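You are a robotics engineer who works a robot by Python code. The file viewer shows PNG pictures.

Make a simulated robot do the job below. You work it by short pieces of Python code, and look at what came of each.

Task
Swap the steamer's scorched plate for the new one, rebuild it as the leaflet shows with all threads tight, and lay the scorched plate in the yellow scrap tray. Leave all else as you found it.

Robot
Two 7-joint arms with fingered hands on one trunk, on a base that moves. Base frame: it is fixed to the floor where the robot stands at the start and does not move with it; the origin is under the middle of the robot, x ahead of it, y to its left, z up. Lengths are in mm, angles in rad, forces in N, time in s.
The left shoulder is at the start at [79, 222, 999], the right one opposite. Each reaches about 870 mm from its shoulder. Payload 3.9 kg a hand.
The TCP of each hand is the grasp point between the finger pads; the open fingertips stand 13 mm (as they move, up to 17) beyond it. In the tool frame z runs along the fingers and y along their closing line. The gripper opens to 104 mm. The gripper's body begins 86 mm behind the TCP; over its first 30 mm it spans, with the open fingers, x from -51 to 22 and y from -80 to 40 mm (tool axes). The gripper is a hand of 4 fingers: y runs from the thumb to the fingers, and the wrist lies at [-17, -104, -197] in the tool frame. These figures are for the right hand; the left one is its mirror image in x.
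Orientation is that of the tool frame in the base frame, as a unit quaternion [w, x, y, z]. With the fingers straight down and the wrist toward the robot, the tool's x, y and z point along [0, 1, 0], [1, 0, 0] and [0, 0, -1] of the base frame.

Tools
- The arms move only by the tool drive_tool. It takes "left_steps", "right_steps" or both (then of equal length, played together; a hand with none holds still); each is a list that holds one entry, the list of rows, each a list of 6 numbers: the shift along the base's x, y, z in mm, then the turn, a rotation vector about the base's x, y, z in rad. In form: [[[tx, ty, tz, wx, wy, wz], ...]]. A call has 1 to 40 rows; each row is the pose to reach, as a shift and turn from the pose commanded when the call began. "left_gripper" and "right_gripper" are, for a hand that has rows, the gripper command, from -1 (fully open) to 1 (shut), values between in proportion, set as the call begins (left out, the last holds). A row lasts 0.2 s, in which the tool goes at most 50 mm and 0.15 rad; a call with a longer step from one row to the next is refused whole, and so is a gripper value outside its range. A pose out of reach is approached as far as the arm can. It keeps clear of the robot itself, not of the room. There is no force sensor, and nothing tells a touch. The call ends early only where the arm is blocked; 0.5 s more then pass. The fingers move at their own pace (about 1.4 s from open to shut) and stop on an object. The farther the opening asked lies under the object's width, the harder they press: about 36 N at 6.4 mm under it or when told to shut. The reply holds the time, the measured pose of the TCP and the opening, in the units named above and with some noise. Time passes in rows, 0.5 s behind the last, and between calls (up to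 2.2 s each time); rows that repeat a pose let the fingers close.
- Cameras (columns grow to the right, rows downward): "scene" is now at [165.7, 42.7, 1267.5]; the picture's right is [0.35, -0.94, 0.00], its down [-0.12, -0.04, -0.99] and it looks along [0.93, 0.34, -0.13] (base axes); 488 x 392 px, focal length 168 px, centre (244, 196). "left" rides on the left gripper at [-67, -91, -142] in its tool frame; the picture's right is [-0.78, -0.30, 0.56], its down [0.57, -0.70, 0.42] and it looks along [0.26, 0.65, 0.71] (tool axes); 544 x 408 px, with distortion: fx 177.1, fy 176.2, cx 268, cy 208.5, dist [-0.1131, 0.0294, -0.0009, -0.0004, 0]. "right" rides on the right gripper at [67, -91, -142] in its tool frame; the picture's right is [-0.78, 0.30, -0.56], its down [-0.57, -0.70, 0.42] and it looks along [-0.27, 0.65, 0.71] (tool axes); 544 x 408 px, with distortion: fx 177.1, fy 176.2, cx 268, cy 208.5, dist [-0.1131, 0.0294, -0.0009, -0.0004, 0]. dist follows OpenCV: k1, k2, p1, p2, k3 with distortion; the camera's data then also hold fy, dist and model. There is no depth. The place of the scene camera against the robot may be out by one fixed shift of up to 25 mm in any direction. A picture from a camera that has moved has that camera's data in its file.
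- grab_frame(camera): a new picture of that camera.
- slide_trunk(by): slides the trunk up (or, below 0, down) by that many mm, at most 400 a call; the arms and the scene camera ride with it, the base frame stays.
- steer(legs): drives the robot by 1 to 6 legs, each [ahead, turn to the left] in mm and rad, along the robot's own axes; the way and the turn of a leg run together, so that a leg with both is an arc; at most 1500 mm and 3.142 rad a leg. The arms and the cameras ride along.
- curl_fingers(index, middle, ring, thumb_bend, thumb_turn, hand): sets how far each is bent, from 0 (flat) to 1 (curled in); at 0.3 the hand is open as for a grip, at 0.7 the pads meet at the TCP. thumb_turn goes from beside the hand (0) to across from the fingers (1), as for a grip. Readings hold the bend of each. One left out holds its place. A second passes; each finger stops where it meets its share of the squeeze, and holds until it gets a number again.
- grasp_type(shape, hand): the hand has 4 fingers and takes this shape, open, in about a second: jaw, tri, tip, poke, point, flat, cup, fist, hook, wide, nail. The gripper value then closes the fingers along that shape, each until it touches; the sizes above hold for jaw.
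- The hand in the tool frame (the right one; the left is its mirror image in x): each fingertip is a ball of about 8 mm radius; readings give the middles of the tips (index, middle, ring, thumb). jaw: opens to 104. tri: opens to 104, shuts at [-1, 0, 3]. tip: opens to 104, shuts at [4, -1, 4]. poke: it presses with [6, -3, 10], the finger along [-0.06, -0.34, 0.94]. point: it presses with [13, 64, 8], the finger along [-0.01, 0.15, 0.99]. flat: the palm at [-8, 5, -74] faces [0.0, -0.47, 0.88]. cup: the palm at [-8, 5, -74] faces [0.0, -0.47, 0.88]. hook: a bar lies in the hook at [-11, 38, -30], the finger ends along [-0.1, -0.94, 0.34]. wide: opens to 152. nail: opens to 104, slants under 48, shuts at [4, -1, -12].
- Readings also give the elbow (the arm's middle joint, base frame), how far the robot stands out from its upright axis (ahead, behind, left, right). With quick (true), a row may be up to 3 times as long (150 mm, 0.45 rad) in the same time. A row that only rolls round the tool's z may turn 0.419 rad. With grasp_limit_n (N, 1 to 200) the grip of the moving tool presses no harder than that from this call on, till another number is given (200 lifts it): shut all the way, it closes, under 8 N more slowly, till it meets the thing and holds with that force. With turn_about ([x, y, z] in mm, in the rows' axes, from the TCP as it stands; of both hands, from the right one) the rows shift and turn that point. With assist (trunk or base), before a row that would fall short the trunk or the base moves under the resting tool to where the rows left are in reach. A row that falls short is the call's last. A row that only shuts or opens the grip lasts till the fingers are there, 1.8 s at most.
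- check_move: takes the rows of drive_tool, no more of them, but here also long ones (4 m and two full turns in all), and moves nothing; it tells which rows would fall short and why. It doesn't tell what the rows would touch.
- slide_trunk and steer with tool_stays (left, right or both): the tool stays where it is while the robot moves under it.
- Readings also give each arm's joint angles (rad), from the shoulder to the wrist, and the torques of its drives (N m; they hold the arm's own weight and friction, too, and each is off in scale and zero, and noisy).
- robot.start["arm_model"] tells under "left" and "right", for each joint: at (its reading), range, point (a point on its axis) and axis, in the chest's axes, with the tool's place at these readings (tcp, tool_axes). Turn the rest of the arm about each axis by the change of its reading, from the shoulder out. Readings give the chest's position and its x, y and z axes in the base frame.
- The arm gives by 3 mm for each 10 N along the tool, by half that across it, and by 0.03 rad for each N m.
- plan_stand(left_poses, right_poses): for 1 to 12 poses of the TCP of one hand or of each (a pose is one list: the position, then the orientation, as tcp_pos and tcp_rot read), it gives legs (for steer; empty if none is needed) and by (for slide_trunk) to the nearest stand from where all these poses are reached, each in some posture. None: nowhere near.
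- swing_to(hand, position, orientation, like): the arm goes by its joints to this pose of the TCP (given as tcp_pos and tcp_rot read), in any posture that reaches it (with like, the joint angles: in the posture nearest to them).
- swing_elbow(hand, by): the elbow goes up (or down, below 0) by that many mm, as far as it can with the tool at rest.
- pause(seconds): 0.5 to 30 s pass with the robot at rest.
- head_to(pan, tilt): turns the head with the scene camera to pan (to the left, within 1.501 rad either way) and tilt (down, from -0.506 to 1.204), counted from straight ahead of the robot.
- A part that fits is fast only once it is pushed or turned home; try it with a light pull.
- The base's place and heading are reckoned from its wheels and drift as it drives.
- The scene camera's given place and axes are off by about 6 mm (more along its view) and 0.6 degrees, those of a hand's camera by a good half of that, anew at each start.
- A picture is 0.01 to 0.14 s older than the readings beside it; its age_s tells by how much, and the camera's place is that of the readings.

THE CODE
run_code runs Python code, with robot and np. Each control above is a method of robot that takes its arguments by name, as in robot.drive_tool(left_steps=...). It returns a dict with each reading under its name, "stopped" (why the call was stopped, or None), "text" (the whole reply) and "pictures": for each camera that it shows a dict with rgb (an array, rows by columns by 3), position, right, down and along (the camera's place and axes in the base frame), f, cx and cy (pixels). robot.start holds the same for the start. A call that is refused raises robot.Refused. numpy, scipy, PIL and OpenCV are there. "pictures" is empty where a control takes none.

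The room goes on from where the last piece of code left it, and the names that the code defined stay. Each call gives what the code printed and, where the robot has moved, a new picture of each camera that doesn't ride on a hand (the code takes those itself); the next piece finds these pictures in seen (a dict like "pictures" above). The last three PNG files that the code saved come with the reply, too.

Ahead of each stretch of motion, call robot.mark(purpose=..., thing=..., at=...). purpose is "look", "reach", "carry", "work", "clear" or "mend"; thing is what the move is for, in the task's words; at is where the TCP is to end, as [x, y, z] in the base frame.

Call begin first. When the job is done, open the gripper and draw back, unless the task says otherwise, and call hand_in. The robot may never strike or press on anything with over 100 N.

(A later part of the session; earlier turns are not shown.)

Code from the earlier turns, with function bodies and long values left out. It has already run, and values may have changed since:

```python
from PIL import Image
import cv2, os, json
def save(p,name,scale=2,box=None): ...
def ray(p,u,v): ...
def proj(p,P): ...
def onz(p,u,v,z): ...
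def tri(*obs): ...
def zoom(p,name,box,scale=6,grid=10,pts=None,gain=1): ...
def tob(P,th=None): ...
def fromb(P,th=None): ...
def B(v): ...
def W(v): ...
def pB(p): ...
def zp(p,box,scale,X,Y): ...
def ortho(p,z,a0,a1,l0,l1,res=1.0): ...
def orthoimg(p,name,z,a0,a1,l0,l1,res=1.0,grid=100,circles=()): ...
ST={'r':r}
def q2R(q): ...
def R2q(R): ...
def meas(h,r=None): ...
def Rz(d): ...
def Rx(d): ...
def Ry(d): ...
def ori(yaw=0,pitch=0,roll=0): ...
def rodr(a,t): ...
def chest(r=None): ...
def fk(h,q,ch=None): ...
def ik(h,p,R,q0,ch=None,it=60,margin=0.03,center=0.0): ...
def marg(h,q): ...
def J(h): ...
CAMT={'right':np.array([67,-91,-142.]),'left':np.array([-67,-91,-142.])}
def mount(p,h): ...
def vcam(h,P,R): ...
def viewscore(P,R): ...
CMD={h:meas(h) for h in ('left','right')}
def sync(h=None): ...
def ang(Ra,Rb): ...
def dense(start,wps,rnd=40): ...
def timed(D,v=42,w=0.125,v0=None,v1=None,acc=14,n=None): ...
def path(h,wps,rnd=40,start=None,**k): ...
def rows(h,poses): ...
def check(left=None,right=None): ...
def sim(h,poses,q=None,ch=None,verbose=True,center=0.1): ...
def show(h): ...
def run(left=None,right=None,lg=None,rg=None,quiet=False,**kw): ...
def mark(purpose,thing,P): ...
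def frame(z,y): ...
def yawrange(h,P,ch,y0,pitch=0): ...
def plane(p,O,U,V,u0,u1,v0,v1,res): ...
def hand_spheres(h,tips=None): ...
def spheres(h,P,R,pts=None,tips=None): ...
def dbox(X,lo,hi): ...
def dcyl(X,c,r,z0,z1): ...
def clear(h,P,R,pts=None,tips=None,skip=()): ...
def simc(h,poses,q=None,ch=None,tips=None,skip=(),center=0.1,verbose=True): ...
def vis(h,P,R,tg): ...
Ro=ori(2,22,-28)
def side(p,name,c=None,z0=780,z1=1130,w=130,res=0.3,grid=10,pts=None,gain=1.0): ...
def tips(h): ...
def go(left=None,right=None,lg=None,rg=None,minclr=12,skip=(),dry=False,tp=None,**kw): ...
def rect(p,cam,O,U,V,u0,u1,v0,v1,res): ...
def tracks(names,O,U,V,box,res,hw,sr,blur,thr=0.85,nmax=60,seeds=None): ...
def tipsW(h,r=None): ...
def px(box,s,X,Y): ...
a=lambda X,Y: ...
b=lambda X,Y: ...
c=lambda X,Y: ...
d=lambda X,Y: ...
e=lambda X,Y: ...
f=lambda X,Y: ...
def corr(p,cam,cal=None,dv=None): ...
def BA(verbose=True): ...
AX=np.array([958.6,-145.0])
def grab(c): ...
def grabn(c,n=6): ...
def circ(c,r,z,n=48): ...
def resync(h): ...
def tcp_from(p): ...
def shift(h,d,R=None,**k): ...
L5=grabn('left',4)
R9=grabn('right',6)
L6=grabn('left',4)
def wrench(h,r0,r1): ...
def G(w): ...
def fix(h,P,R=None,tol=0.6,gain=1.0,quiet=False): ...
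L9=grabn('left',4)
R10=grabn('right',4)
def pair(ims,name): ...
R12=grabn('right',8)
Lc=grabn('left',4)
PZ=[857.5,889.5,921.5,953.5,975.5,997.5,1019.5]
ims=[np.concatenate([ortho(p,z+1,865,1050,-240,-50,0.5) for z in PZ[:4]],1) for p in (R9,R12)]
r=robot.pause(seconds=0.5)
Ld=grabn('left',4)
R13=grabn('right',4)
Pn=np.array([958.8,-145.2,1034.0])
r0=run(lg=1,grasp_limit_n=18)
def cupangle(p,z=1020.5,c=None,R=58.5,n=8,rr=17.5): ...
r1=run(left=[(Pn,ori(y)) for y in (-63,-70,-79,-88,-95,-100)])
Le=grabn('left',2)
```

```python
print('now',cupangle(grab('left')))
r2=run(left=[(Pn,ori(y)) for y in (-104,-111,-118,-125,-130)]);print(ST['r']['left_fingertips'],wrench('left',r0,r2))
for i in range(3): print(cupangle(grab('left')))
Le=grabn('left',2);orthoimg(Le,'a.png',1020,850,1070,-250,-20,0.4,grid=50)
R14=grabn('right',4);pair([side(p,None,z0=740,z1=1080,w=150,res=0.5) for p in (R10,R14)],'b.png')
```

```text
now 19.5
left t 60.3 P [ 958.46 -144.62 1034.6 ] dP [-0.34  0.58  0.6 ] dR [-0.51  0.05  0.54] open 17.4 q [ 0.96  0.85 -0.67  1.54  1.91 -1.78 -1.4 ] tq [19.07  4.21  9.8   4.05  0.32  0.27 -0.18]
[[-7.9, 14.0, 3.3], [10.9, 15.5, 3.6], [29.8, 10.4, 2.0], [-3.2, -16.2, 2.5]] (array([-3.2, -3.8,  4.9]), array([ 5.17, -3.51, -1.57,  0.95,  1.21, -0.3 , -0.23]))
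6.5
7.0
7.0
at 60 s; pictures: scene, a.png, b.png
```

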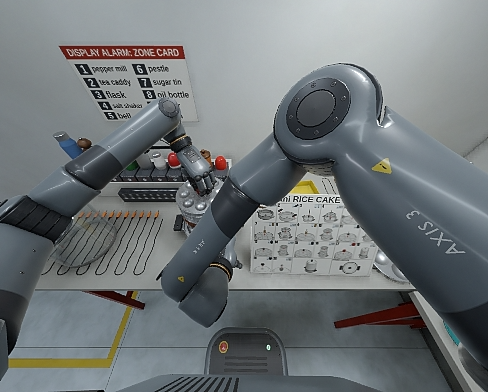

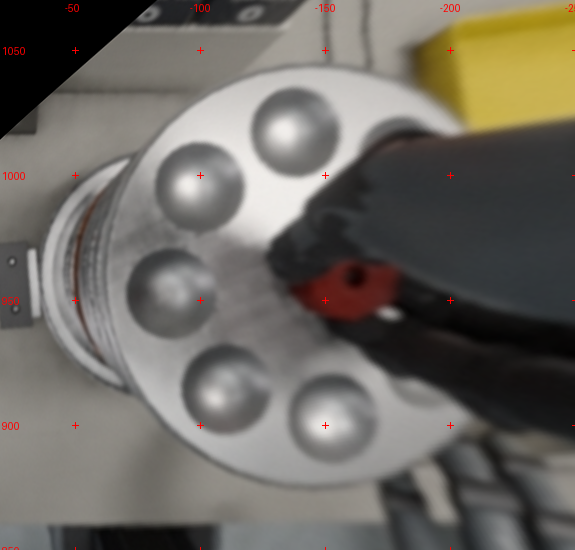

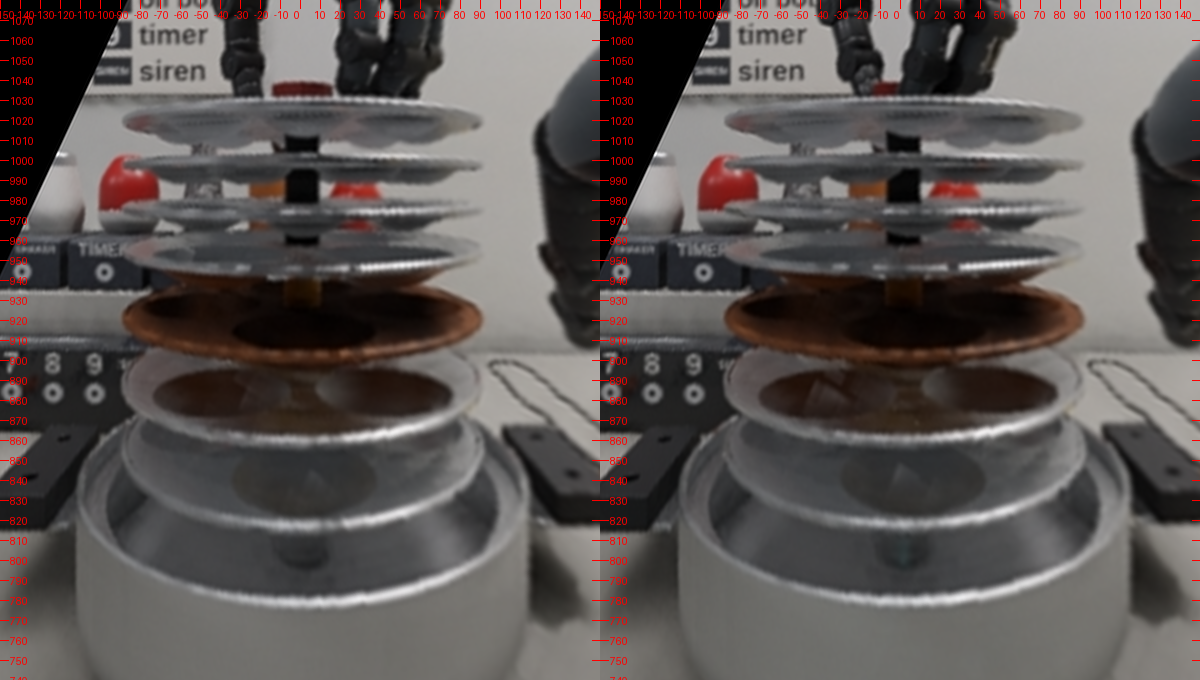

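```python
Pm,Rm=meas('right');bias=Pm-CMD['right'][0]
idx=Ro@np.array([11.7,59.3,3.4])
def rimpt(az,r,z): return np.r_[AX+r*np.array([np.cos(np.radians(az)),np.sin(np.radians(az))]),z]
ps=path('right',[(rimpt(225,120,1019)-idx-bias,Ro),(rimpt(225,97,1019)-idx-bias,Ro)],rnd=25,v=35,v1=5)
mark('reach','steamer plates',rimpt(225,92,1019)-idx)
r0=go(right=ps,skip=('stack',))
print(tipsW('right')[0],np.linalg.norm(tipsW('right')[0][:2]-AX))
R15=grabn('right',4);zoom(R15,'a.png',(120,60,360,260),5,pts=np.r_[tipsW('right'),circ(AX,85.5,1019.5,36)],gain=1.3)
```

```text
sim right 5 err 0.0 margin 0.38 q [ 2.27  0.07 -1.92  1.84 -1.93  1.48 -1.16] elbow [ 718. -373. 1422.] {'leaflet': (26, 12, 0)}
right t 62.5 P [ 836.87 -237.27 1007.6 ] dP [ 1.36 -1.24  3.64] dR [ 0.33  0.62 -0.11] open 103.8 q [ 2.13  0.14 -1.84  1.86 -2.04  1.59 -1.23] tq [11.73  7.95  4.96 -1.31 -0.27  0.81  0.12]
[ 892.59 -216.21 1018.46] 97.10278535298501
at 63 s; pictures: scene, a.png
```

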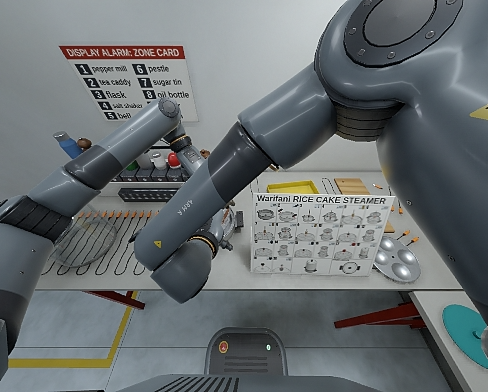

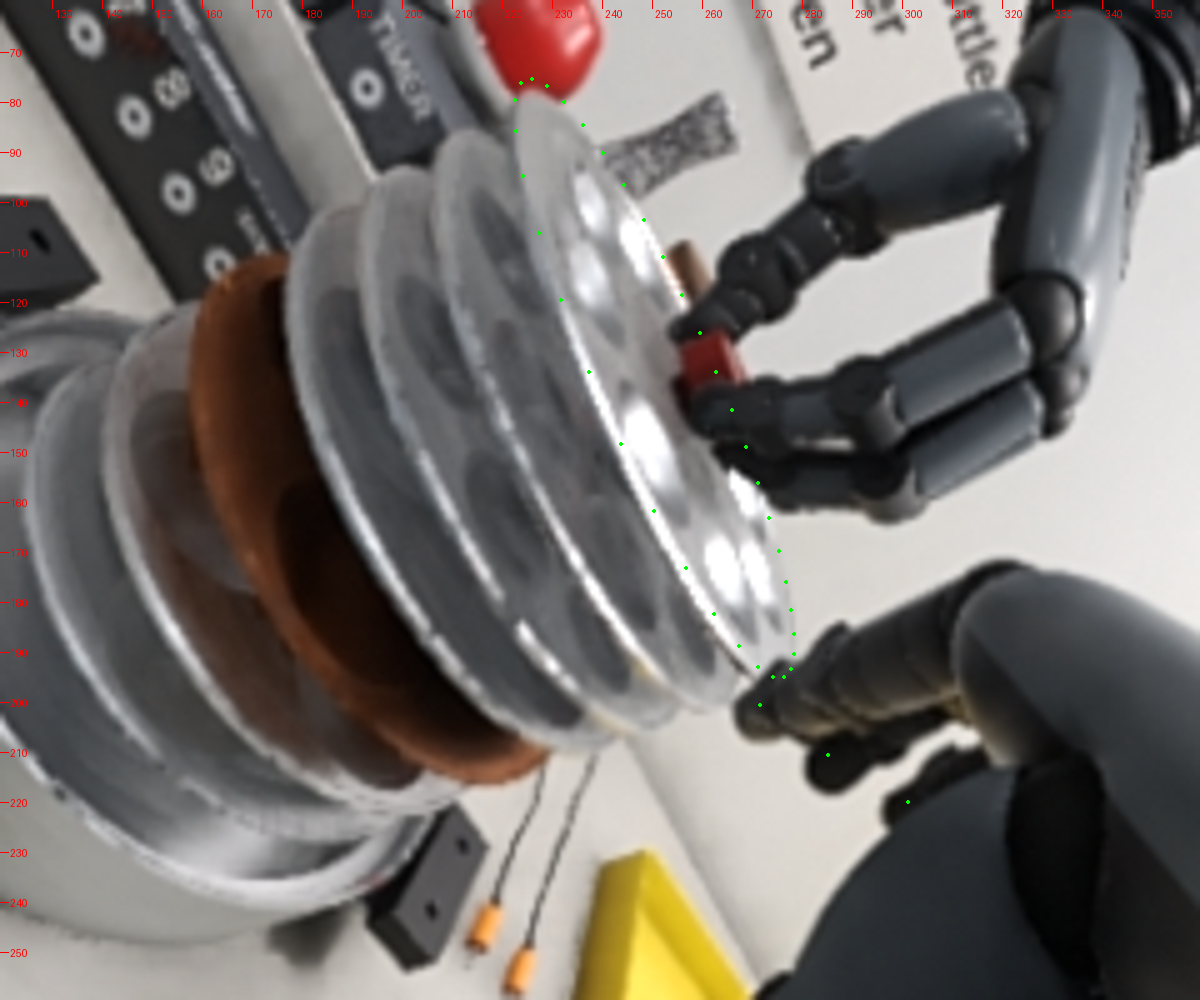

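```python
CMD['right']=(CMD['right'][0]+np.array([0.5,-0.5,2.8]),CMD['right'][1])
u=-np.array([np.cos(np.radians(227)),np.sin(np.radians(227)),0])
mark('work','steamer plates',CMD['right'][0]+7*u)
rl0=ST['r'];r1=run(right=shift('right',7*u+[0,0,1],v=4));show('left')
print(wrench('right',rl0,r1),wrench('left',rl0,r1),ST['r']['right_fingertips'][0],np.linalg.norm(tipsW('right')[0][:2]-AX))
```

```text
right t 63.2 P [ 841.31 -232.15 1008.9 ] dP [ 0.52 -0.74  1.14] dR [ 0.27  0.51 -0.27] open 103.2 q [ 2.13  0.14 -1.84  1.83 -2.04  1.59 -1.25] tq [12.2   7.56  5.07 -1.45 -0.5   0.69  0.15]
left t 63.2 P [ 958.18 -142.84 1033.1 ] dP [-0.62  2.36 -0.9 ] dR [-0.41 -0.01  0.54] open 16.8 q [ 0.96  0.86 -0.67  1.54  1.91 -1.78 -1.4 ] tq [18.83  4.09 10.43  4.31  0.47  0.74 -0.24]
(array([0.3, 1. , 0.1]), array([ 0.47, -0.39,  0.11, -0.14, -0.23, -0.12,  0.03])) (array([ 0.1, -0.1, -0.4]), array([-0.12, -0.18, -0.08, -0.35,  0.  ,  0.03,  0.  ])) [11.4, 58.2, 2.9] 91.43138736854921
at 63 s; pictures: scene
```

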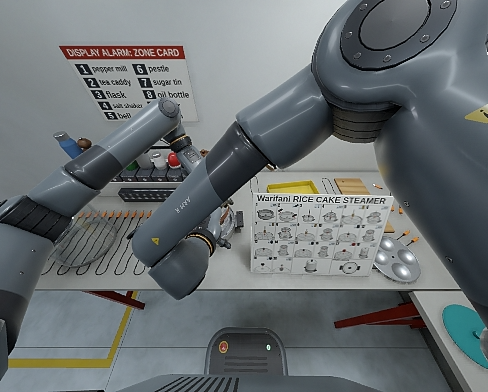

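```python
r1=run(right=shift('right',3.5*u,v=4),left=[CMD['left']],lg=1,grasp_limit_n=34)
print(wrench('right',rl0,r1),wrench('left',rl0,r1),ST['r']['right_fingertips'][0],ST['r']['left_fingertips'])
print(cupangle(grab('left')))
mark('work','red nut',(*AX,1035))
r2=run(left=[(Pn,ori(y)) for y in (-126,-119,-111,-103,-95,-88,-85)]);show('right');print(ST['r']['left_fingertips'],wrench('left',r1,r2))
for i in range(3): print(cupangle(grab('left')))
Le=grabn('left',2);orthoimg(Le,'a.png',1020,850,1070,-250,-20,0.4,grid=50)
R16=grabn('right',4);pair([side(p,None,z0=800,z1=1080,w=130,res=0.4) for p in (R15,R16)],'b.png')
```

```text
left t 63.9 P [ 958.48 -142.43 1033.1 ] dP [-0.32  2.77 -0.9 ] dR [-0.41 -0.01  0.54] open 14.5 q [ 0.96  0.86 -0.67  1.54  1.9  -1.78 -1.4 ] tq [19.21  3.38 10.53  4.92  1.11  0.74 -0.22]
right t 63.9 P [ 843.27 -229.31 1007.2 ] dP [ 0.1  -0.46 -0.56] dR [ 0.18  0.45 -0.27] open 101.5 q [ 2.13  0.13 -1.84  1.82 -2.04  1.58 -1.25] tq [12.94  8.53  5.46 -2.41 -1.15  0.31  0.2 ]
(array([ 2.7,  3.3, -0.2]), array([ 1.21,  0.58,  0.5 , -1.1 , -0.88, -0.5 ,  0.08])) (array([-1.6, -1.6,  0.8]), array([ 0.26, -0.89,  0.02,  0.26,  0.64,  0.03,  0.02])) [12.2, 55.9, 4.6] [[-8.2, 13.3, 3.6], [10.3, 15.4, 4.3], [29.8, 10.4, 2.0], [-0.1, -15.9, 2.0]]
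0.5
left t 65.8 P [ 961.91 -145.98 1032.8 ] dP [ 3.11 -0.78 -1.2 ] dR [-0.34  0.06 -0.34] open 12.4 q [ 0.76  1.07 -0.59  1.88  1.75 -1.3  -0.7 ] tq [14.98  8.33 11.5   3.47  0.01 -0.14  0.3 ]
right t 65.8 P [ 845.83 -230.93 1007.  ] dP [ 2.66 -2.08 -0.76] dR [ 0.31  0.47 -0.08] open 104.1 q [ 2.13  0.13 -1.84  1.82 -2.05  1.58 -1.25] tq [12.04  7.4   5.3  -2.15 -0.81  0.61  0.14]
[[-7.2, 8.4, 2.3], [11.2, 19.6, 4.7], [29.8, 10.4, 2.0], [8.4, -15.7, 1.2]] (array([-1.9,  7.7,  0. ]), array([-4.23,  4.95,  0.97, -1.45, -1.1 , -0.88,  0.52]))
19.5
19.5
19.5
at 66 s; pictures: scene, a.png, b.png
```

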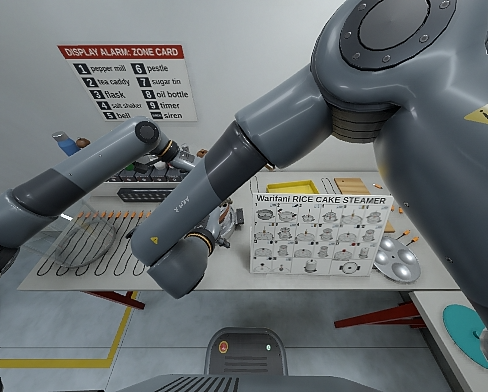

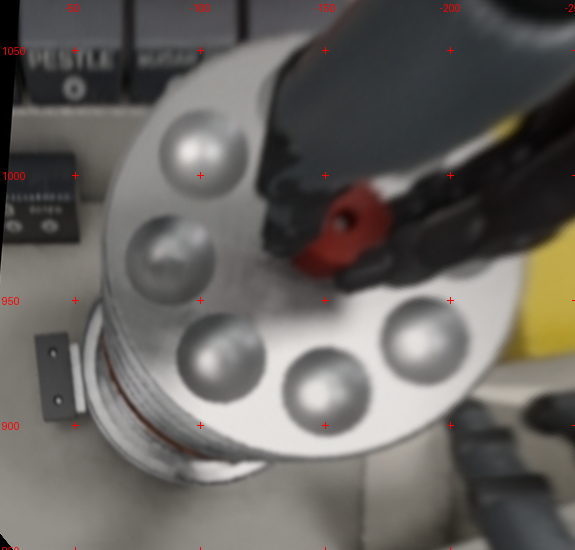

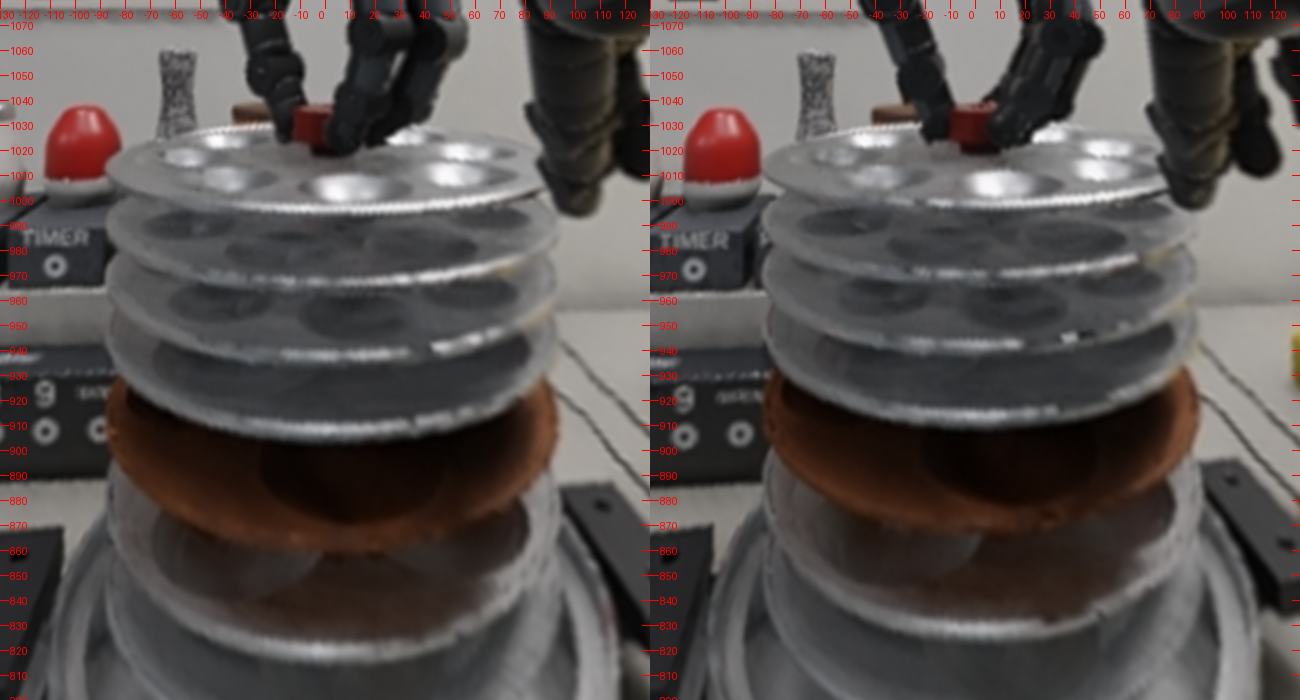

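```python
R16=grabn('right',6);Le=grabn('left',4)
from scipy.optimize import minimize
def fitcirc(ps,c0,r,z,span=6,freez=False,freer=False,sign=0,n=90):
    "circle of best edge response over the pictures ps"
    gs=[cv2.GaussianBlur(np.asarray(p['rgb'],np.float32),(0,0),0.8) for p in ps]
    def sc(x):
        s=0
        for p,g in zip(ps,gs):
            v=[cv2.remap(g,*proj(p,circ(x[:2],x[3]+d,x[2],n)).astype(np.float32).T[:,None,:],cv2.INTER_LINEAR)[0].mean(1) for d in (-1.5,1.5)]
            d=v[0]-v[1];s+=np.sqrt(np.clip(np.abs(d) if sign==0 else sign*d,0,60)+1).mean()
        return s
    best=max(((sc([c0[0]+i,c0[1]+j,z,r]),i,j) for i in np.arange(-span,span+.1,1) for j in np.arange(-span,span+.1,1)))
    x0=np.array([c0[0]+best[1],c0[1]+best[2],z,r]);fr=[0,1]+([2] if freez else [])+([3] if freer else [])
    def f(y):x=x0.copy();x[fr]=y;return -sc(x)
    o=minimize(f,x0[fr],method='Nelder-Mead',options=dict(initial_simplex=np.r_[[x0[fr]],x0[fr]+np.eye(len(fr))],xatol=.03,fatol=1e-4));x0[fr]=o.x;return x0.round(2)
print(fitcirc([L6,L9],AX,85.5,1020,freer=True),fitcirc([Le],(970,-147),85.5,1020))
pair([orthoimg(p,None,853,850,1070,-300,20,0.5,grid=50) for p in (L9,Le)],'a.png')
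pair([orthoimg(p,None,853,830,1070,-300,20,0.5,grid=50,circles=[(*AX,104)]) for p in (R15,R16)],'b.png')
```

```text
[ 959.68 -144.88 1020.     83.06] [ 973.16 -145.81 1020.     85.5 ]
at 66 s; pictures: a.png, b.png
```

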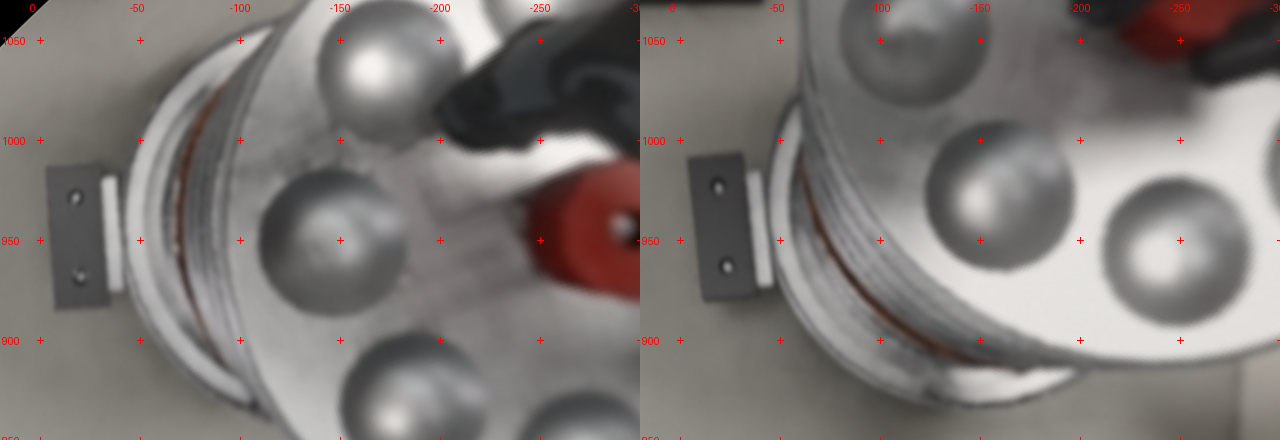

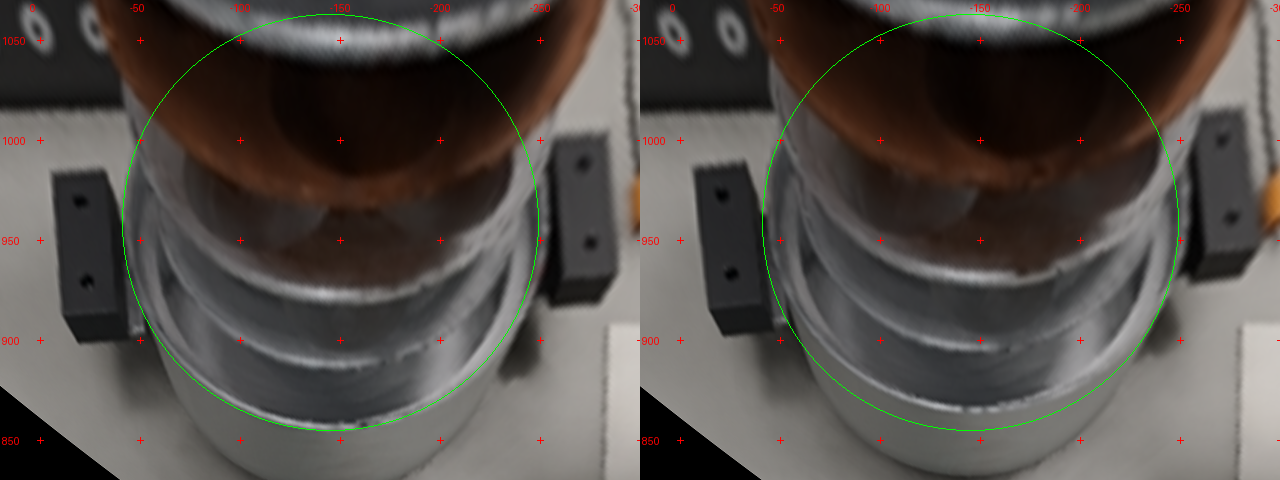

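```python
mark('work','red nut',(*AX,1035))
run(lg=G(60));show('right')
Lf=grabn('left',10);R17=grabn('right',6)
c=fitcirc([Lf],(968,-146),85.,1020);print(c,fitcirc([Lf,R17],(968,-146),85.,1020,freez=True,freer=True),cupangle(Lf,c=c[:2]))
pair([orthoimg(p,None,1037.5,cc[0]-28,cc[0]+28,cc[1]-28,cc[1]+28,0.11,grid=10) for p,cc in ((L5,AX),(L9,AX),(Lf,c))],'a.png')
pair([side(p,None,c=cc,z0=1000,z1=1060,w=40,res=0.11,gain=1.4) for p,cc in ((R15,AX),(R17,c))],'b.png')
```

```text
left t 67.4 P [ 959.45 -145.84 1033.7 ] dP [ 0.65 -0.64 -0.3 ] dR [-0.47 -0.03  0.02] open 58.9 q [ 0.75  1.08 -0.59  1.89  1.74 -1.3  -0.69] tq [15.42  6.98 10.76  2.88 -0.36  0.25  0.06]
right t 67.4 P [ 842.63 -228.8  1007.1 ] dP [-0.55  0.05 -0.66] dR [0.25 0.52 0.16] open 102.8 q [ 2.13  0.13 -1.84  1.82 -2.05  1.58 -1.25] tq [12.24  7.97  4.89 -1.31 -0.33  0.78  0.09]
[ 971.35 -146.71 1020.     85.  ] [ 969.87 -144.25 1019.22   84.74] 5.5
at 67 s; pictures: scene, a.png, b.png
```

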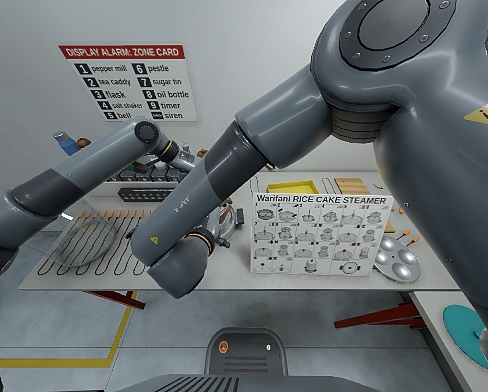

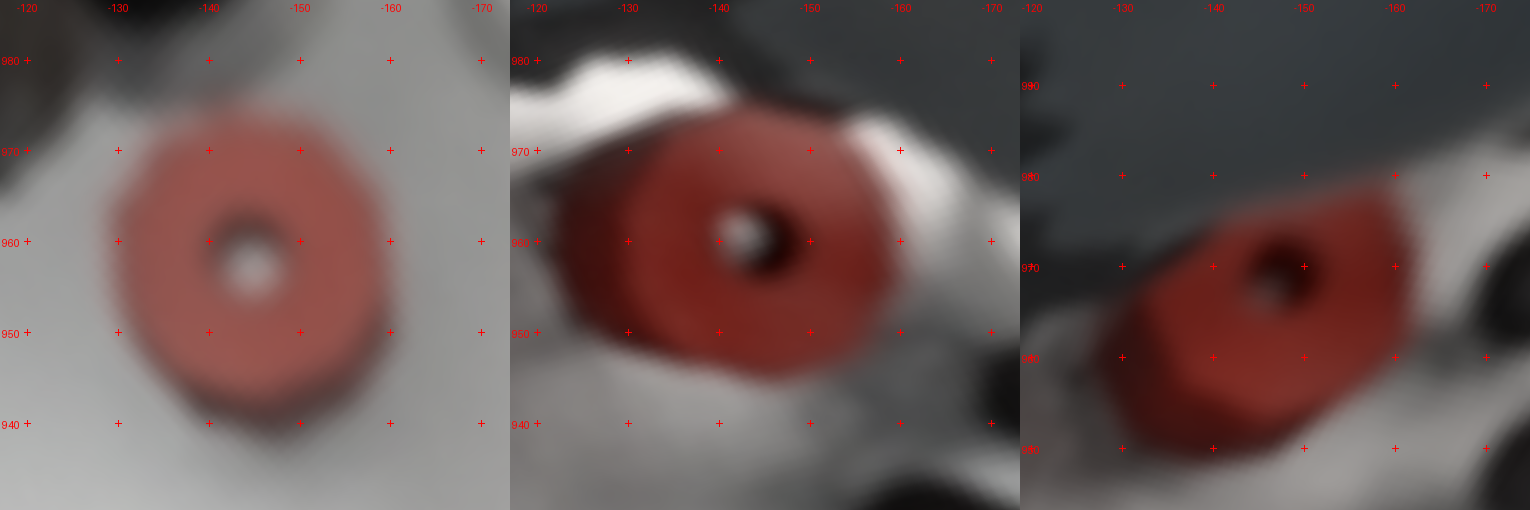

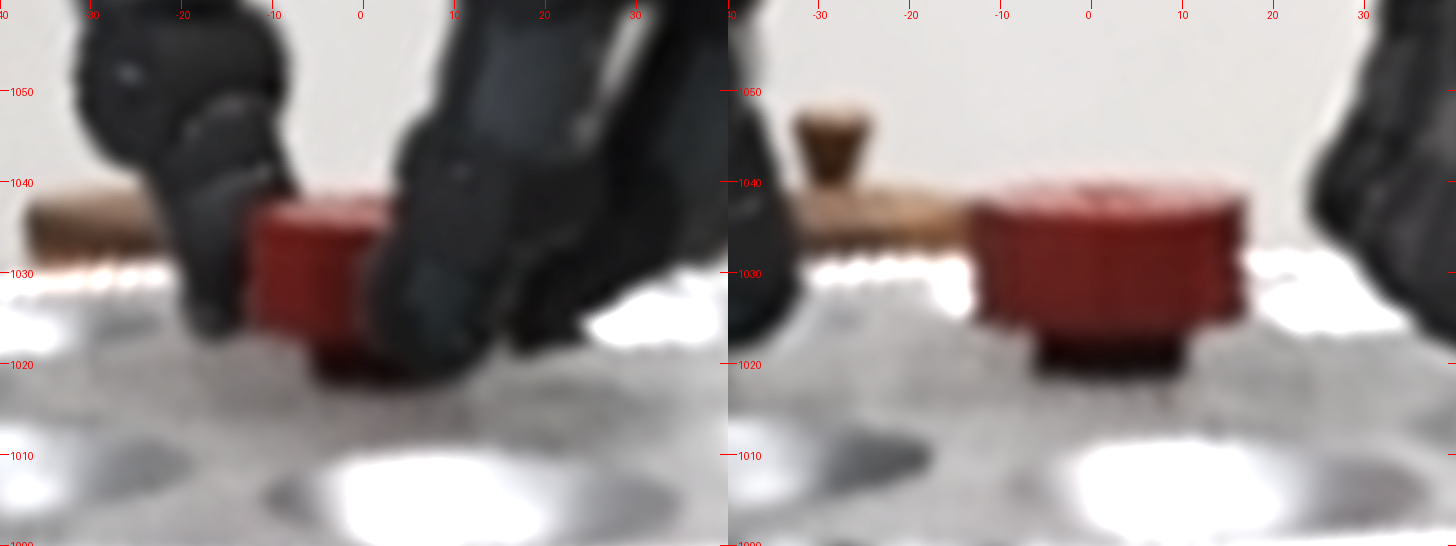

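```python
AX=np.array([970.,-145.3])
def uz(az): return np.array([np.cos(np.radians(az)),np.sin(np.radians(az)),0.])
for phi in (15,35,55):
  for nm,ydir,z in (('yup',[0,0,1],987),('ydown',[0,0,-1],987),('ydown',[0,0,-1],921.5)):
    R=frame(uz(phi),ydir);P=np.r_[AX,z]-80*uz(phi)
    wps=[(CMD['right'][0]+[-45,-25,0],CMD['right'][1])]
    if nm=='ydown': wps+=[((780,-260,1010),frame([.55,0.1,-.8],[0,-1,0])),((790,-250,1000),frame([.9,.25,-.3],[0,-1,-.8]))]
    wps+=[(P-50*uz(phi),R),(P,R)]
    ps=path('right',wps,v=50,w=0.15)
    print(phi,nm,z);simc('right',ps,skip=('stack',));print(check(right=ps).split('\n')[0])
```

```text
15 yup 987
sim right 13 err 66.7 margin 0.01 q [ 1.91 -0.39 -2.38  1.5  -2.85  2.   -0.4 ] elbow [ 711. -311. 1271.] {'bench': (36, 31, 12), 'leaflet': (55, 12, 0), 'post': (64, 6, 12)}
right hand would fall short: row 6, 7, 8, 9, 10, 11, 12, 13 (row 6: the arm would meet the robot's body; short by 9.0 mm and 0.122 rad; another posture of the arm reaches the last pose; with assist the robot looks for a place from which the rows are in reach)
15 ydown 987
sim right 28 err 0.0 margin 0.41 q [ 1.9   0.15 -1.86  1.79 -2.42  1.22  2.16] elbow [ 776. -425. 1341.] {'leaflet': (46, 0, 20), 'leafback': (62, 12, 6), 'post': (64, 6, 27)}
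right hand would fall short: row 24, 25, 26, 27, 28 (row 24: the arm would meet the robot's body; short by 3.0 mm and 1.239 rad; another posture of the arm reaches the last pose; with assist the robot looks for a place from which the rows are in reach)
15 ydown 921.5
sim right 28 err 0.0 margin 0.32 q [ 1.76  0.05 -1.94  1.67 -2.54  1.22  2.21] elbow [ 777. -411. 1288.] {'bench': (54, 6, 26), 'leaflet': (42, 0, 20), 'leafback': (62, 12, 6), 'pot': (6, 6, 26), 'post': (64, 6, 27)}
right hand would fall short: row 24, 25, 26, 27, 28 (row 24: the arm would meet the robot's body; short by 4.0 mm and 1.222 rad; another posture of the arm reaches the last pose; with assist the robot looks for a place from which the rows are in reach)
35 yup 987
sim right 14 err 66.0 margin 0.01 q [ 2.01 -0.39 -2.51  1.67 -2.85  2.   -0.06] elbow [ 707. -307. 1291.] {'bench': (36, 31, 12), 'leaflet': (1, 30, 13), 'leafback': (15, 31, 12), 'post': (64, 6, 13)}
right hand would fall short: row 8, 9, 10, 11, 12, 13, 14 (row 8: the arm would meet the robot's body; short by 9.0 mm and 0.157 rad; another posture of the arm reaches the last pose; with assist the robot looks for a place from which the rows are in reach)
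35 ydown 987
sim right 28 err 0.0 margin 0.1 q [ 1.65  0.55 -1.78  2.03 -2.75  0.99  1.8 ] elbow [ 795. -555. 1305.] {'leaflet': (35, 0, 21), 'leafback': (58, 32, 27), 'pot': (69, 0, 27), 'post': (64, 6, 27)}
right hand would fall short: row 26, 27, 28 (row 26: the arm would meet the robot's body; short by 3.0 mm and 0.82 rad; another posture of the arm reaches the last pose; with assist the robot looks for a place from which the rows are in reach)
35 ydown 921.5
sim right 28 err 0.1 margin 0.01 q [ 1.87  0.2  -2.12  1.89 -2.85  0.95  2.31] elbow [ 784. -445. 1331.] {'bench': (54, 6, 26), 'leaflet': (25, 32, 27), 'leafback': (25, 32, 27), 'pot': (6, 6, 26), 'post': (64, 6, 27)}
right hand would fall short: row 26, 27, 28 (row 26: the arm would meet the robot's body; short by 3.0 mm and 0.785 rad; another posture of the arm reaches the last pose; with assist the robot looks for a place from which the rows are in reach)
55 yup 987
sim right 15 err 96.5 margin 0.01 q [ 2.08 -0.39 -2.56  1.75 -2.85  2.    0.17] elbow [ 702. -303. 1305.] {'bench': (36, 31, 13), 'leaflet': (-48, 31, 13), 'leafback': (-52, 31, 13), 'pot': (66, 18, 14), 'post': (64, 6, 14)}
right hand would fall short: row 8, 9, 10, 11, 12, 13, 14, 15 (row 8: the arm would meet the robot's body; short by 11.0 mm and 0.192 rad; another posture of the arm reaches the last pose; with assist the robot looks for a place from which the rows are in reach)
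55 ydown 987
sim right 29 err 0.1 margin 0.14 q [ 1.13  0.88 -1.39  1.96 -2.45  0.54  0.75] elbow [ 741. -682. 1207.] {'leaflet': (-15, 5, 26), 'leafback': (10, 32, 27), 'pot': (66, 0, 28), 'post': (64, 6, 28)}
every row is in reach
55 ydown 921.5
sim right 29 err 0.0 margin 0.05 q [ 0.81  0.78 -1.22  1.82 -2.49  0.51  0.47] elbow [ 704. -679. 1123.] {'bench': (54, 6, 27), 'leaflet': (-37, 32, 28), 'leafback': (-32, 32, 27), 'pot': (1, 0, 28), 'post': (64, 6, 28)}
every row is in reach
at 67 s; pictures: scene
```

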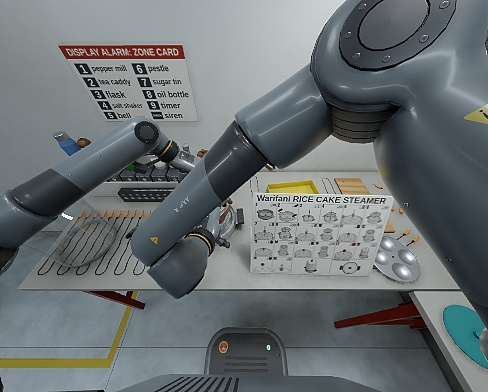

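```python
RP=85.0
def Vpose(h,c,z,az,roll=22,out=0,ti=(11.7,59.3,3.4),tt=(0.1,-60.2,1.0),dz=0):
    "thumb and index tips at height z on a circle round c; az: direction from c to the hand; out: radial stand-off along az"
    sx=1 if h=='right' else -1
    ti=np.array(ti,float)*[sx,1,1];tt=np.array(tt,float)*[sx,1,1]
    yy=(ti-tt)/np.linalg.norm(ti-tt);zz=np.array([0,0,1.]);zz=zz-yy*(zz@yy);zz/=np.linalg.norm(zz);F=np.array([np.cross(yy,zz),yy,zz]).T
    u=uz(az);fw=uz(az+90*sx);zw=np.array([0,0,-1.])*np.cos(np.radians(roll))-u*np.sin(np.radians(roll))
    R=np.array([np.cross(fw,zw),fw,zw]).T@F.T
    half=np.linalg.norm(ti-tt)/2;d=np.sqrt((RP+8)**2-half**2)+out
    return np.r_[c[:2],z]+u*d-R@((ti+tt)/2),R
for az in (240,250):
    P,R=Vpose('right',AX,1019,az);print(P,P+R@[11.7,59.3,3.4],P+R@[0,-60.2,1],P+R@CAMT['right'],P+R@[-17,-104,-197])
    Pa=Vpose('right',AX,1019,az,out=35)[0];Pb=Vpose('right',AX,1019,az,out=4)[0]
    ps=path('right',[(CMD['right'][0]+[-8,-12,0],CMD['right'][1]),(Pa+[-15,0,8],R),(Pb,R)],rnd=20,v=30,v1=4)
    go(right=ps,dry=True)
    print([min(np.linalg.norm(spheres('right',P_,R_)[:24,:2]-AX,axis=1)).round() for P_,R_ in ps])
    for y in (-160,-130,-100,-70):
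        A=spheres('right',P,R);Bq=spheres('left',np.r_[AX,1034],ori(y),tips=tips('left'))
        print(y,(np.linalg.norm(A[:,None,:3]-Bq[None,:,:3],axis=2)-A[:,None,3]-Bq[None,:,3]).min().round())
print(check(left=path('left',[((*AX,1034),ori(-160))])))
```

```text
[ 931.19 -212.19 1018.82] [ 986.49 -236.83 1019.  ] [ 882.44 -176.86 1018.96] [ 864.63 -153.63 1177.17] [ 797.05 -226.38 1196.92]
sim right 12 err 0.0 margin 0.47 q [ 1.95  0.5  -1.8   1.74 -1.97  1.23 -0.6 ] elbow [ 778. -514. 1387.] {'leaflet': (0, 15, 9), 'stack': (-1, 0, 11)}
TOO CLOSE right -1
dry NOT ok
[np.float64(107.0), np.float64(106.0), np.float64(106.0), np.float64(106.0), np.float64(108.0), np.float64(110.0), np.float64(112.0), np.float64(116.0), np.float64(119.0), np.float64(118.0), np.float64(102.0), np.float64(96.0)]
-160 31.0
-130 28.0
-100 35.0
-70 2.0
[ 943.4  -217.91 1018.82] [1002.13 -232.57 1019.  ] [ 889.25 -191.58 1018.96] [ 867.68 -171.8  1177.17] [ 813.76 -255.18 1196.92]
sim right 12 err 0.0 margin 0.48 q [ 1.87  0.61 -1.76  1.78 -2.06  1.13 -0.79] elbow [ 780. -550. 1375.] {'leaflet': (-4, 15, 8), 'leafback': (65, 15, 9), 'stack': (-1, 0, 11)}
TOO CLOSE right -4
dry NOT ok
[np.float64(106.0), np.float64(105.0), np.float64(103.0), np.float64(103.0), np.float64(103.0), np.float64(105.0), np.float64(108.0), np.float64(111.0), np.float64(115.0), np.float64(114.0), np.float64(101.0), np.float64(96.0)]
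-160 29.0
-130 30.0
-100 31.0
-70 21.0
every row is in reach
left fingertips at the last pose, as now bent (base frame): [[909.0, 253.0, 1030.0], [923.0, 237.0, 1030.0], [938.0, 221.0, 1034.0], [970.0, 299.0, 1032.0]]
at 67 s; pictures: scene
```

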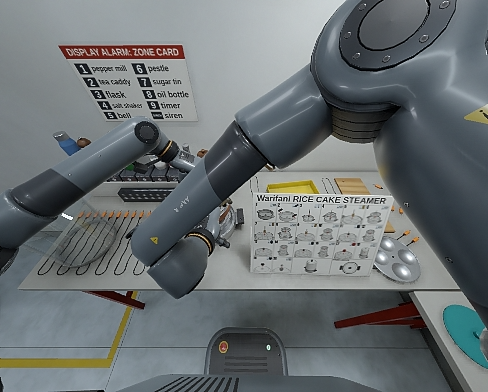

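```python
for az in (215,225,232):
    for z in (1019.5,953.5,921.5):
        o=[]
        for h,a_ in (('right',az),('left',az-180)):
            for out in (0,15):
                P,R=Vpose(h,AX,z,a_,out=out);q,e,pts=ik(h,P,R,J(h),center=0.2)
                c=clear(h,P,R,pts,skip=('stack','post'));k=min(c,key=lambda k:c[k][0]);o.append((h[0],out,round(e),round(marg(h,q),2),k,c[k]))
        print(az,z,o)
A=spheres('right',*Vpose('right',AX,1000,225));Bq=spheres('left',*Vpose('left',AX,1000,45))
print((np.linalg.norm(A[:,None,:3]-Bq[None,:,:3],axis=2)-A[:,None,3]-Bq[None,:,3]).min().round())
for y in (-160,-130,-100,-70):
    A=spheres('right',*Vpose('right',AX,1019,230));Bq=spheres('left',np.r_[AX,1034],ori(y),tips=tips('left'))
    print(y,(np.linalg.norm(A[:,None,:3]-Bq[None,:,:3],axis=2)-A[:,None,3]-Bq[None,:,3]).min().round())
```

```text
215 1019.5 [('r', 0, 0, 0.5, 'leaflet', (51, 13)), ('r', 15, 0, 0.5, 'leaflet', (42, 13)), ('l', 0, 0, 0.73, 'shelf', (50, 14)), ('l', 15, 0, 0.71, 'shelf', (38, 14))]
215 953.5 [('r', 0, 0, 0.54, 'leaflet', (51, 16)), ('r', 15, 0, 0.54, 'leaflet', (42, 15)), ('l', 0, 0, 0.8, 'shelf', (33, 12)), ('l', 15, 0, 0.78, 'shelf', (22, 12))]
215 921.5 [('r', 0, 0, 0.5, 'leaflet', (50, 17)), ('r', 15, 0, 0.52, 'leaflet', (42, 16)), ('l', 0, 0, 0.83, 'shelf', (27, 14)), ('l', 15, 0, 0.8, 'shelf', (15, 13))]
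225 1019.5 [('r', 0, 0, 0.59, 'leaflet', (38, 15)), ('r', 15, 0, 0.58, 'leaflet', (28, 14)), ('l', 0, 0, 0.86, 'shelf', (58, 14)), ('l', 15, 0, 0.83, 'shelf', (48, 14))]
225 953.5 [('r', 0, 0, 0.63, 'leaflet', (35, 17)), ('r', 15, 0, 0.63, 'leaflet', (25, 16)), ('l', 0, 0, 0.93, 'shelf', (38, 12)), ('l', 15, 0, 0.91, 'shelf', (28, 12))]
225 921.5 [('r', 0, 0, 0.6, 'leaflet', (33, 24)), ('r', 15, 0, 0.63, 'leaflet', (24, 17)), ('l', 0, 0, 0.96, 'shelf', (34, 13)), ('l', 15, 0, 0.94, 'shelf', (24, 13))]
232 1019.5 [('r', 0, 0, 0.66, 'leaflet', (29, 16)), ('r', 15, 0, 0.65, 'leaflet', (19, 15)), ('l', 0, 0, 0.78, 'shelf', (66, 14)), ('l', 15, 0, 0.84, 'shelf', (57, 14))]
232 953.5 [('r', 0, 0, 0.7, 'leaflet', (24, 24)), ('r', 15, 0, 0.7, 'leaflet', (14, 17)), ('l', 0, 0, 0.85, 'shelf', (44, 12)), ('l', 15, 0, 0.91, 'shelf', (35, 12))]
232 921.5 [('r', 0, 0, 0.67, 'leaflet', (23, 24)), ('r', 15, 0, 0.69, 'leaflet', (11, 24)), ('l', 0, 0, 0.9, 'shelf', (41, 13)), ('l', 15, 0, 0.96, 'shelf', (32, 13))]
47.0
-160 32.0
-130 28.0
-100 39.0
-70 -17.0
at 67 s; pictures: none, as the robot has not moved
```

```python
ps=path('right',[(CMD['right'][0]+8*uz(222),CMD['right'][1]),Vpose('right',AX,1020,205,out=12),Vpose('right',AX,1020,218,out=11),Vpose('right',AX,1020,230,out=9),Vpose('right',AX,1020,230,out=2)],rnd=8,v=30,v1=4)
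pl=path('left',[((*AX,1034),ori(-155))],w=0.14)
print([min(np.linalg.norm(spheres('right',P_,R_)[[0,6,12,18],:2]-AX,axis=1)).round() for P_,R_ in ps])
mark('reach','steamer plates',ps[-1][0])
go(right=ps,left=pl,skip=('stack','post'))
T=tipsW('right');print(T,np.linalg.norm(T[:,:2]-AX,axis=1))
R18=grabn('right',4);Lg=grabn('left',4)
c=fitcirc([Lg,R18],AX,85,1020,freez=True,freer=True);print(c,fitcirc([Lg],AX,85,1020),fitcirc([R18],AX,85,1020),cupangle(R18,c=c[:2]))
zoom(R18,'a.png',(100,110,340,340),4,pts=np.r_[T,circ(c,85,1020,36),circ(c,15,1038,12)])
```

```text
[np.float64(101.0), np.float64(99.0), np.float64(98.0), np.float64(97.0), np.float64(97.0), np.float64(98.0), np.float64(98.0), np.float64(99.0), np.float64(100.0), np.float64(101.0), np.float64(102.0), np.float64(102.0), np.float64(102.0), np.float64(101.0), np.float64(101.0), np.float64(100.0), np.float64(100.0), np.float64(94.0)]
sim left 11 err 0.0 margin 0.19 q [ 1.35  0.85 -1.19  1.32  2.15 -1.81 -1.9 ] elbow [ 764.   51. 1264.] {}
sim right 18 err 0.0 margin 0.46 q [ 2.03  0.37 -1.84  1.66 -1.82  1.29 -0.45] elbow [ 770. -474. 1398.] {'leaflet': (27, 15, 16)}
left t 72.2 P [ 969.12 -146.1  1035.4 ] dP [-0.88 -0.8   1.4 ] dR [-0.24  0.24  0.38] open 59.6 q [ 1.23  0.81 -0.99  1.33  2.03 -1.9  -1.84] tq [19.54  5.48  9.97  2.22 -0.09 -0.29  0.07]
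right t 72.2 P [ 918.64 -207.   1021.8 ] dP [-0.24 -1.03  1.98] dR [ 0.44 -0.27  0.22] open 101.7 q [ 1.84  0.43 -1.66  1.69 -2.    1.45 -0.5 ] tq [15.48  5.45  7.44 -1.08 -0.11  0.38  0.02]
[[ 968.63 -240.71 1022.29]
 [ 955.12 -256.04 1012.41]
 [ 937.39 -272.98 1006.8 ]
 [ 876.66 -163.84 1022.12]] [ 95.42 111.73 131.78  95.16]
[ 970.55 -147.68 1018.58   84.12] [ 969.39 -147.96 1020.     85.  ] [ 970.9  -150.26 1020.     85.  ] 6.5
at 72 s; pictures: scene, a.png
```

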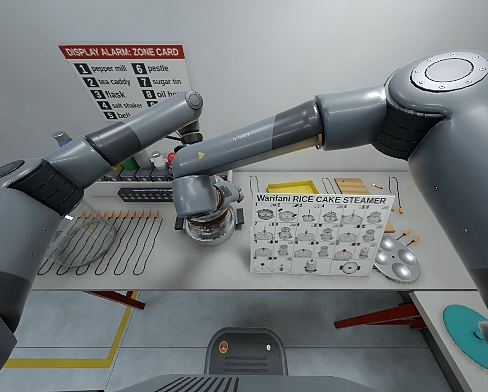

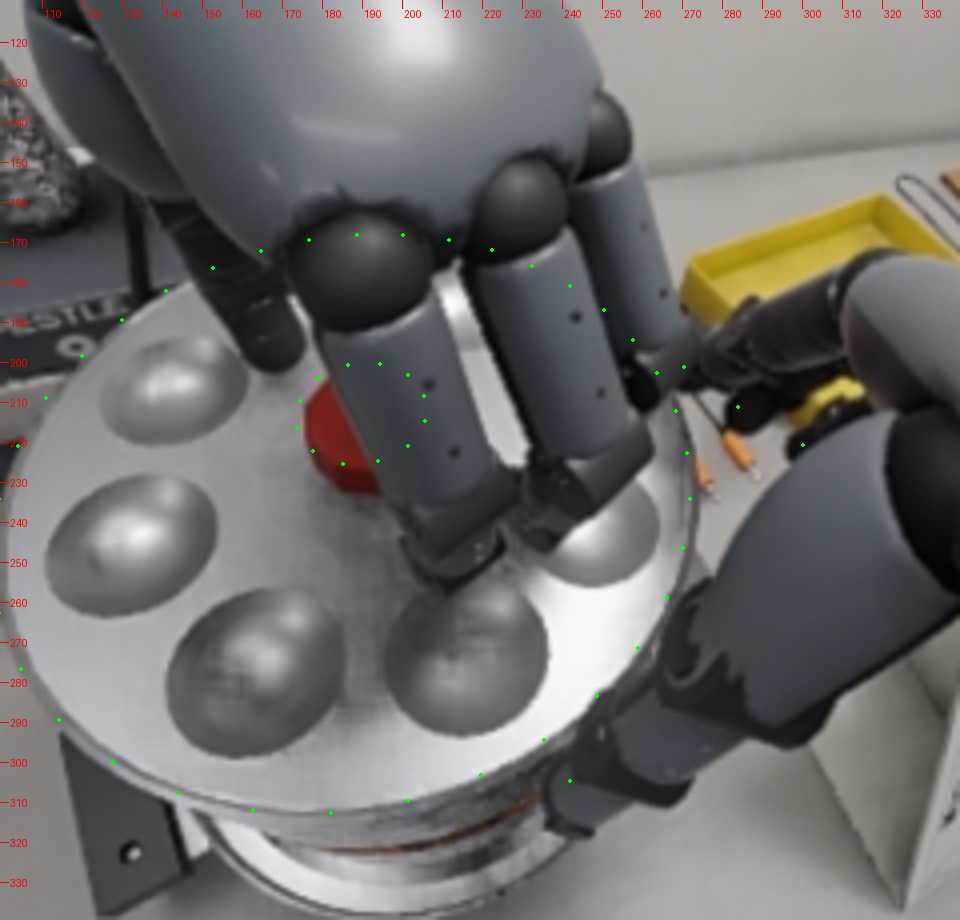

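```python
print(ST['r']['right_fingertips'])
AX=np.array([970.,-147.5])
Pn=np.r_[AX,1034.5]-(meas('left')[0]-CMD['left'][0])*0.7
mark('work','red nut',(*AX,1035))
run(left=[(Pn,ori(-155))],right=[(CMD['right'][0]+[0,0,-3],CMD['right'][1])])
r0=run(lg=1,grasp_limit_n=36);print(ST['r']['left_fingertips'],ST['r']['right_fingertips'])
r1=run(right=shift('right',-4*uz(230),v=3));show('left')
print(wrench('right',r0,r1),wrench('left',r0,r1));print(ST['r']['left_fingertips'],ST['r']['right_fingertips'])
```

```text
[[11.6, 59.1, 3.0], [-11.0, 60.7, 4.3], [-35.8, 60.4, 0.1], [0.1, -60.2, 1.0]]
left t 72.9 P [ 970.06 -147.41 1035.1 ] dP [-0.56 -0.47  1.58] dR [-0.08  0.24  0.38] open 59.6 q [ 1.24  0.8  -1.01  1.32  2.04 -1.89 -1.84] tq [19.34  5.71  9.95  2.1  -0.04 -0.29  0.08]
right t 72.9 P [ 918.12 -206.21 1017.8 ] dP [-0.76 -0.25  0.98] dR [ 0.57 -0.25  0.14] open 101.7 q [ 1.83  0.42 -1.67  1.68 -2.    1.45 -0.49] tq [15.09  5.21  7.18 -0.86 -0.17  0.47  0.07]
left t 75.2 P [ 970.05 -147.18 1035.1 ] dP [-0.57 -0.24  1.58] dR [-0.24  0.4   0.23] open 19.3 q [ 1.24  0.8  -1.01  1.32  2.04 -1.89 -1.84] tq [20.1   5.24  9.84  2.14 -0.09 -0.27  0.04]
[[-7.4, 18.0, 3.7], [10.5, 17.6, 3.7], [30.1, 11.1, 0.2], [1.5, -20.7, 2.3]] [[11.6, 59.1, 3.0], [-11.0, 60.7, 4.3], [-35.8, 60.4, 0.1], [0.1, -60.2, 1.0]]
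right t 76.1 P [ 920.78 -204.24 1017.  ] dP [-0.67 -1.34  0.18] dR [ 0.46 -0.24  0.06] open 101.7 q [ 1.83  0.41 -1.67  1.66 -2.    1.45 -0.5 ] tq [15.64  5.58  7.89 -1.27 -0.54 -0.01  0.07]
left t 76.1 P [ 970.1  -147.32 1035.2 ] dP [-0.52 -0.38  1.68] dR [-0.16  0.49  0.12] open 18.7 q [ 1.24  0.8  -1.01  1.32  2.04 -1.89 -1.84] tq [19.88  4.88 10.02  2.29  0.21 -0.21  0.07]
(array([ 1.4,  2. , -0.1]), array([ 0.53,  0.03,  0.55, -0.25, -0.38, -0.42,  0.03])) (array([-0.8, -0.8,  0. ]), array([-0.22, -0.36,  0.18,  0.15,  0.3 ,  0.06,  0.03]))
[[-7.4, 18.0, 3.7], [10.5, 17.6, 3.7], [30.2, 10.4, 0.9], [1.2, -20.9, 2.4]] [[11.6, 59.1, 3.0], [-11.0, 60.7, 4.3], [-35.8, 60.4, 0.1], [0.1, -60.2, 1.0]]
at 76 s; pictures: scene
```

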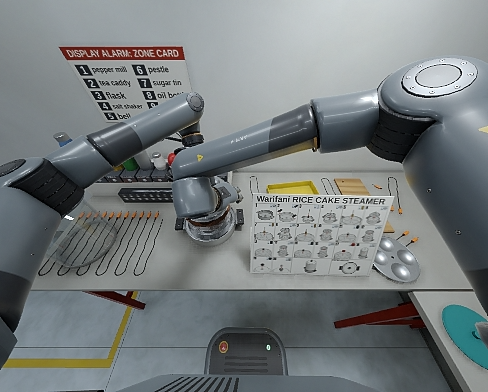

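```python
r1=run(right=shift('right',-3*uz(230),v=3));show('left')
print(wrench('right',r0,r1),wrench('left',r0,r1));print(ST['r']['left_fingertips'],ST['r']['right_fingertips'])
r2=run(left=[(Pn,ori(y)) for y in (-151,-144,-136,-128,-120,-112,-104,-98,-95)]);show('right');print(ST['r']['left_fingertips'],ST['r']['right_fingertips'],wrench('right',r0,r2))
R19=grabn('right',3);Lh=grabn('left',3)
c=fitcirc([Lh,R19],AX,84.2,1019);print(c,cupangle(R19,c=c[:2]),cupangle(Lh,c=c[:2]))
pair([orthoimg(p,None,1020,860,1080,-260,-30,0.4,grid=50) for p in (R19,Lh)],'a.png')
```

```text
right t 77.0 P [ 920.09 -202.38 1016.4 ] dP [-3.29 -1.78 -0.42] dR [ 0.48 -0.24 -0.03] open 97.3 q [ 1.83  0.41 -1.67  1.66 -2.    1.45 -0.5 ] tq [15.77  4.79  8.44 -1.67 -0.74 -0.43  0.11]
left t 77.0 P [ 970.23 -147.27 1035.4 ] dP [-0.38 -0.33  1.88] dR [-0.16  0.49  0.12] open 15.9 q [ 1.24  0.8  -1.01  1.32  2.04 -1.89 -1.85] tq [19.84  4.7  10.14  2.64  0.57 -0.07  0.07]
(array([ 2.3,  4.2, -0.7]), array([ 0.66, -0.76,  1.1 , -0.65, -0.58, -0.84,  0.07])) (array([-1.4, -1.8,  0.1]), array([-0.26, -0.54,  0.3 ,  0.5 ,  0.66,  0.2 ,  0.03]))
[[-8.3, 17.8, 5.3], [10.5, 17.6, 3.7], [30.2, 10.4, 0.9], [1.0, -20.4, 2.6]] [[11.8, 59.6, 2.1], [-11.0, 60.7, 4.3], [-35.8, 60.4, 0.1], [-0.9, -60.3, 1.1]]
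left t 79.1 P [ 971.13 -148.67 1033.9 ] dP [ 0.51 -1.73  0.38] dR [-0.47  0.01 -0.05] open 15.9 q [ 1.07  1.16 -0.96  1.74  2.03 -1.22 -0.96] tq [16.48  4.02 11.38  3.63  1.36  0.12  0.18]
right t 79.1 P [ 920.16 -202.96 1016.  ] dP [-3.22 -2.36 -0.82] dR [ 0.33 -0.04 -0.03] open 92.9 q [ 1.83  0.41 -1.66  1.66 -2.    1.45 -0.51] tq [16.54  5.29  8.96 -2.1  -1.15 -0.69  0.21]
[[-8.3, 17.8, 5.3], [10.4, 16.1, 3.2], [30.2, 10.4, 0.9], [-1.4, -21.4, 3.3]] [[12.3, 59.2, 3.6], [-11.0, 60.7, 4.3], [-35.8, 60.4, 0.1], [-0.1, -58.0, 1.3]] (array([3.9, 5.5, 0. ]), array([ 1.43, -0.26,  1.62, -1.08, -0.99, -1.1 ,  0.17]))
[ 970.59 -147.05 1019.     84.2 ] 6.0 6.5
at 79 s; pictures: scene, a.png
```

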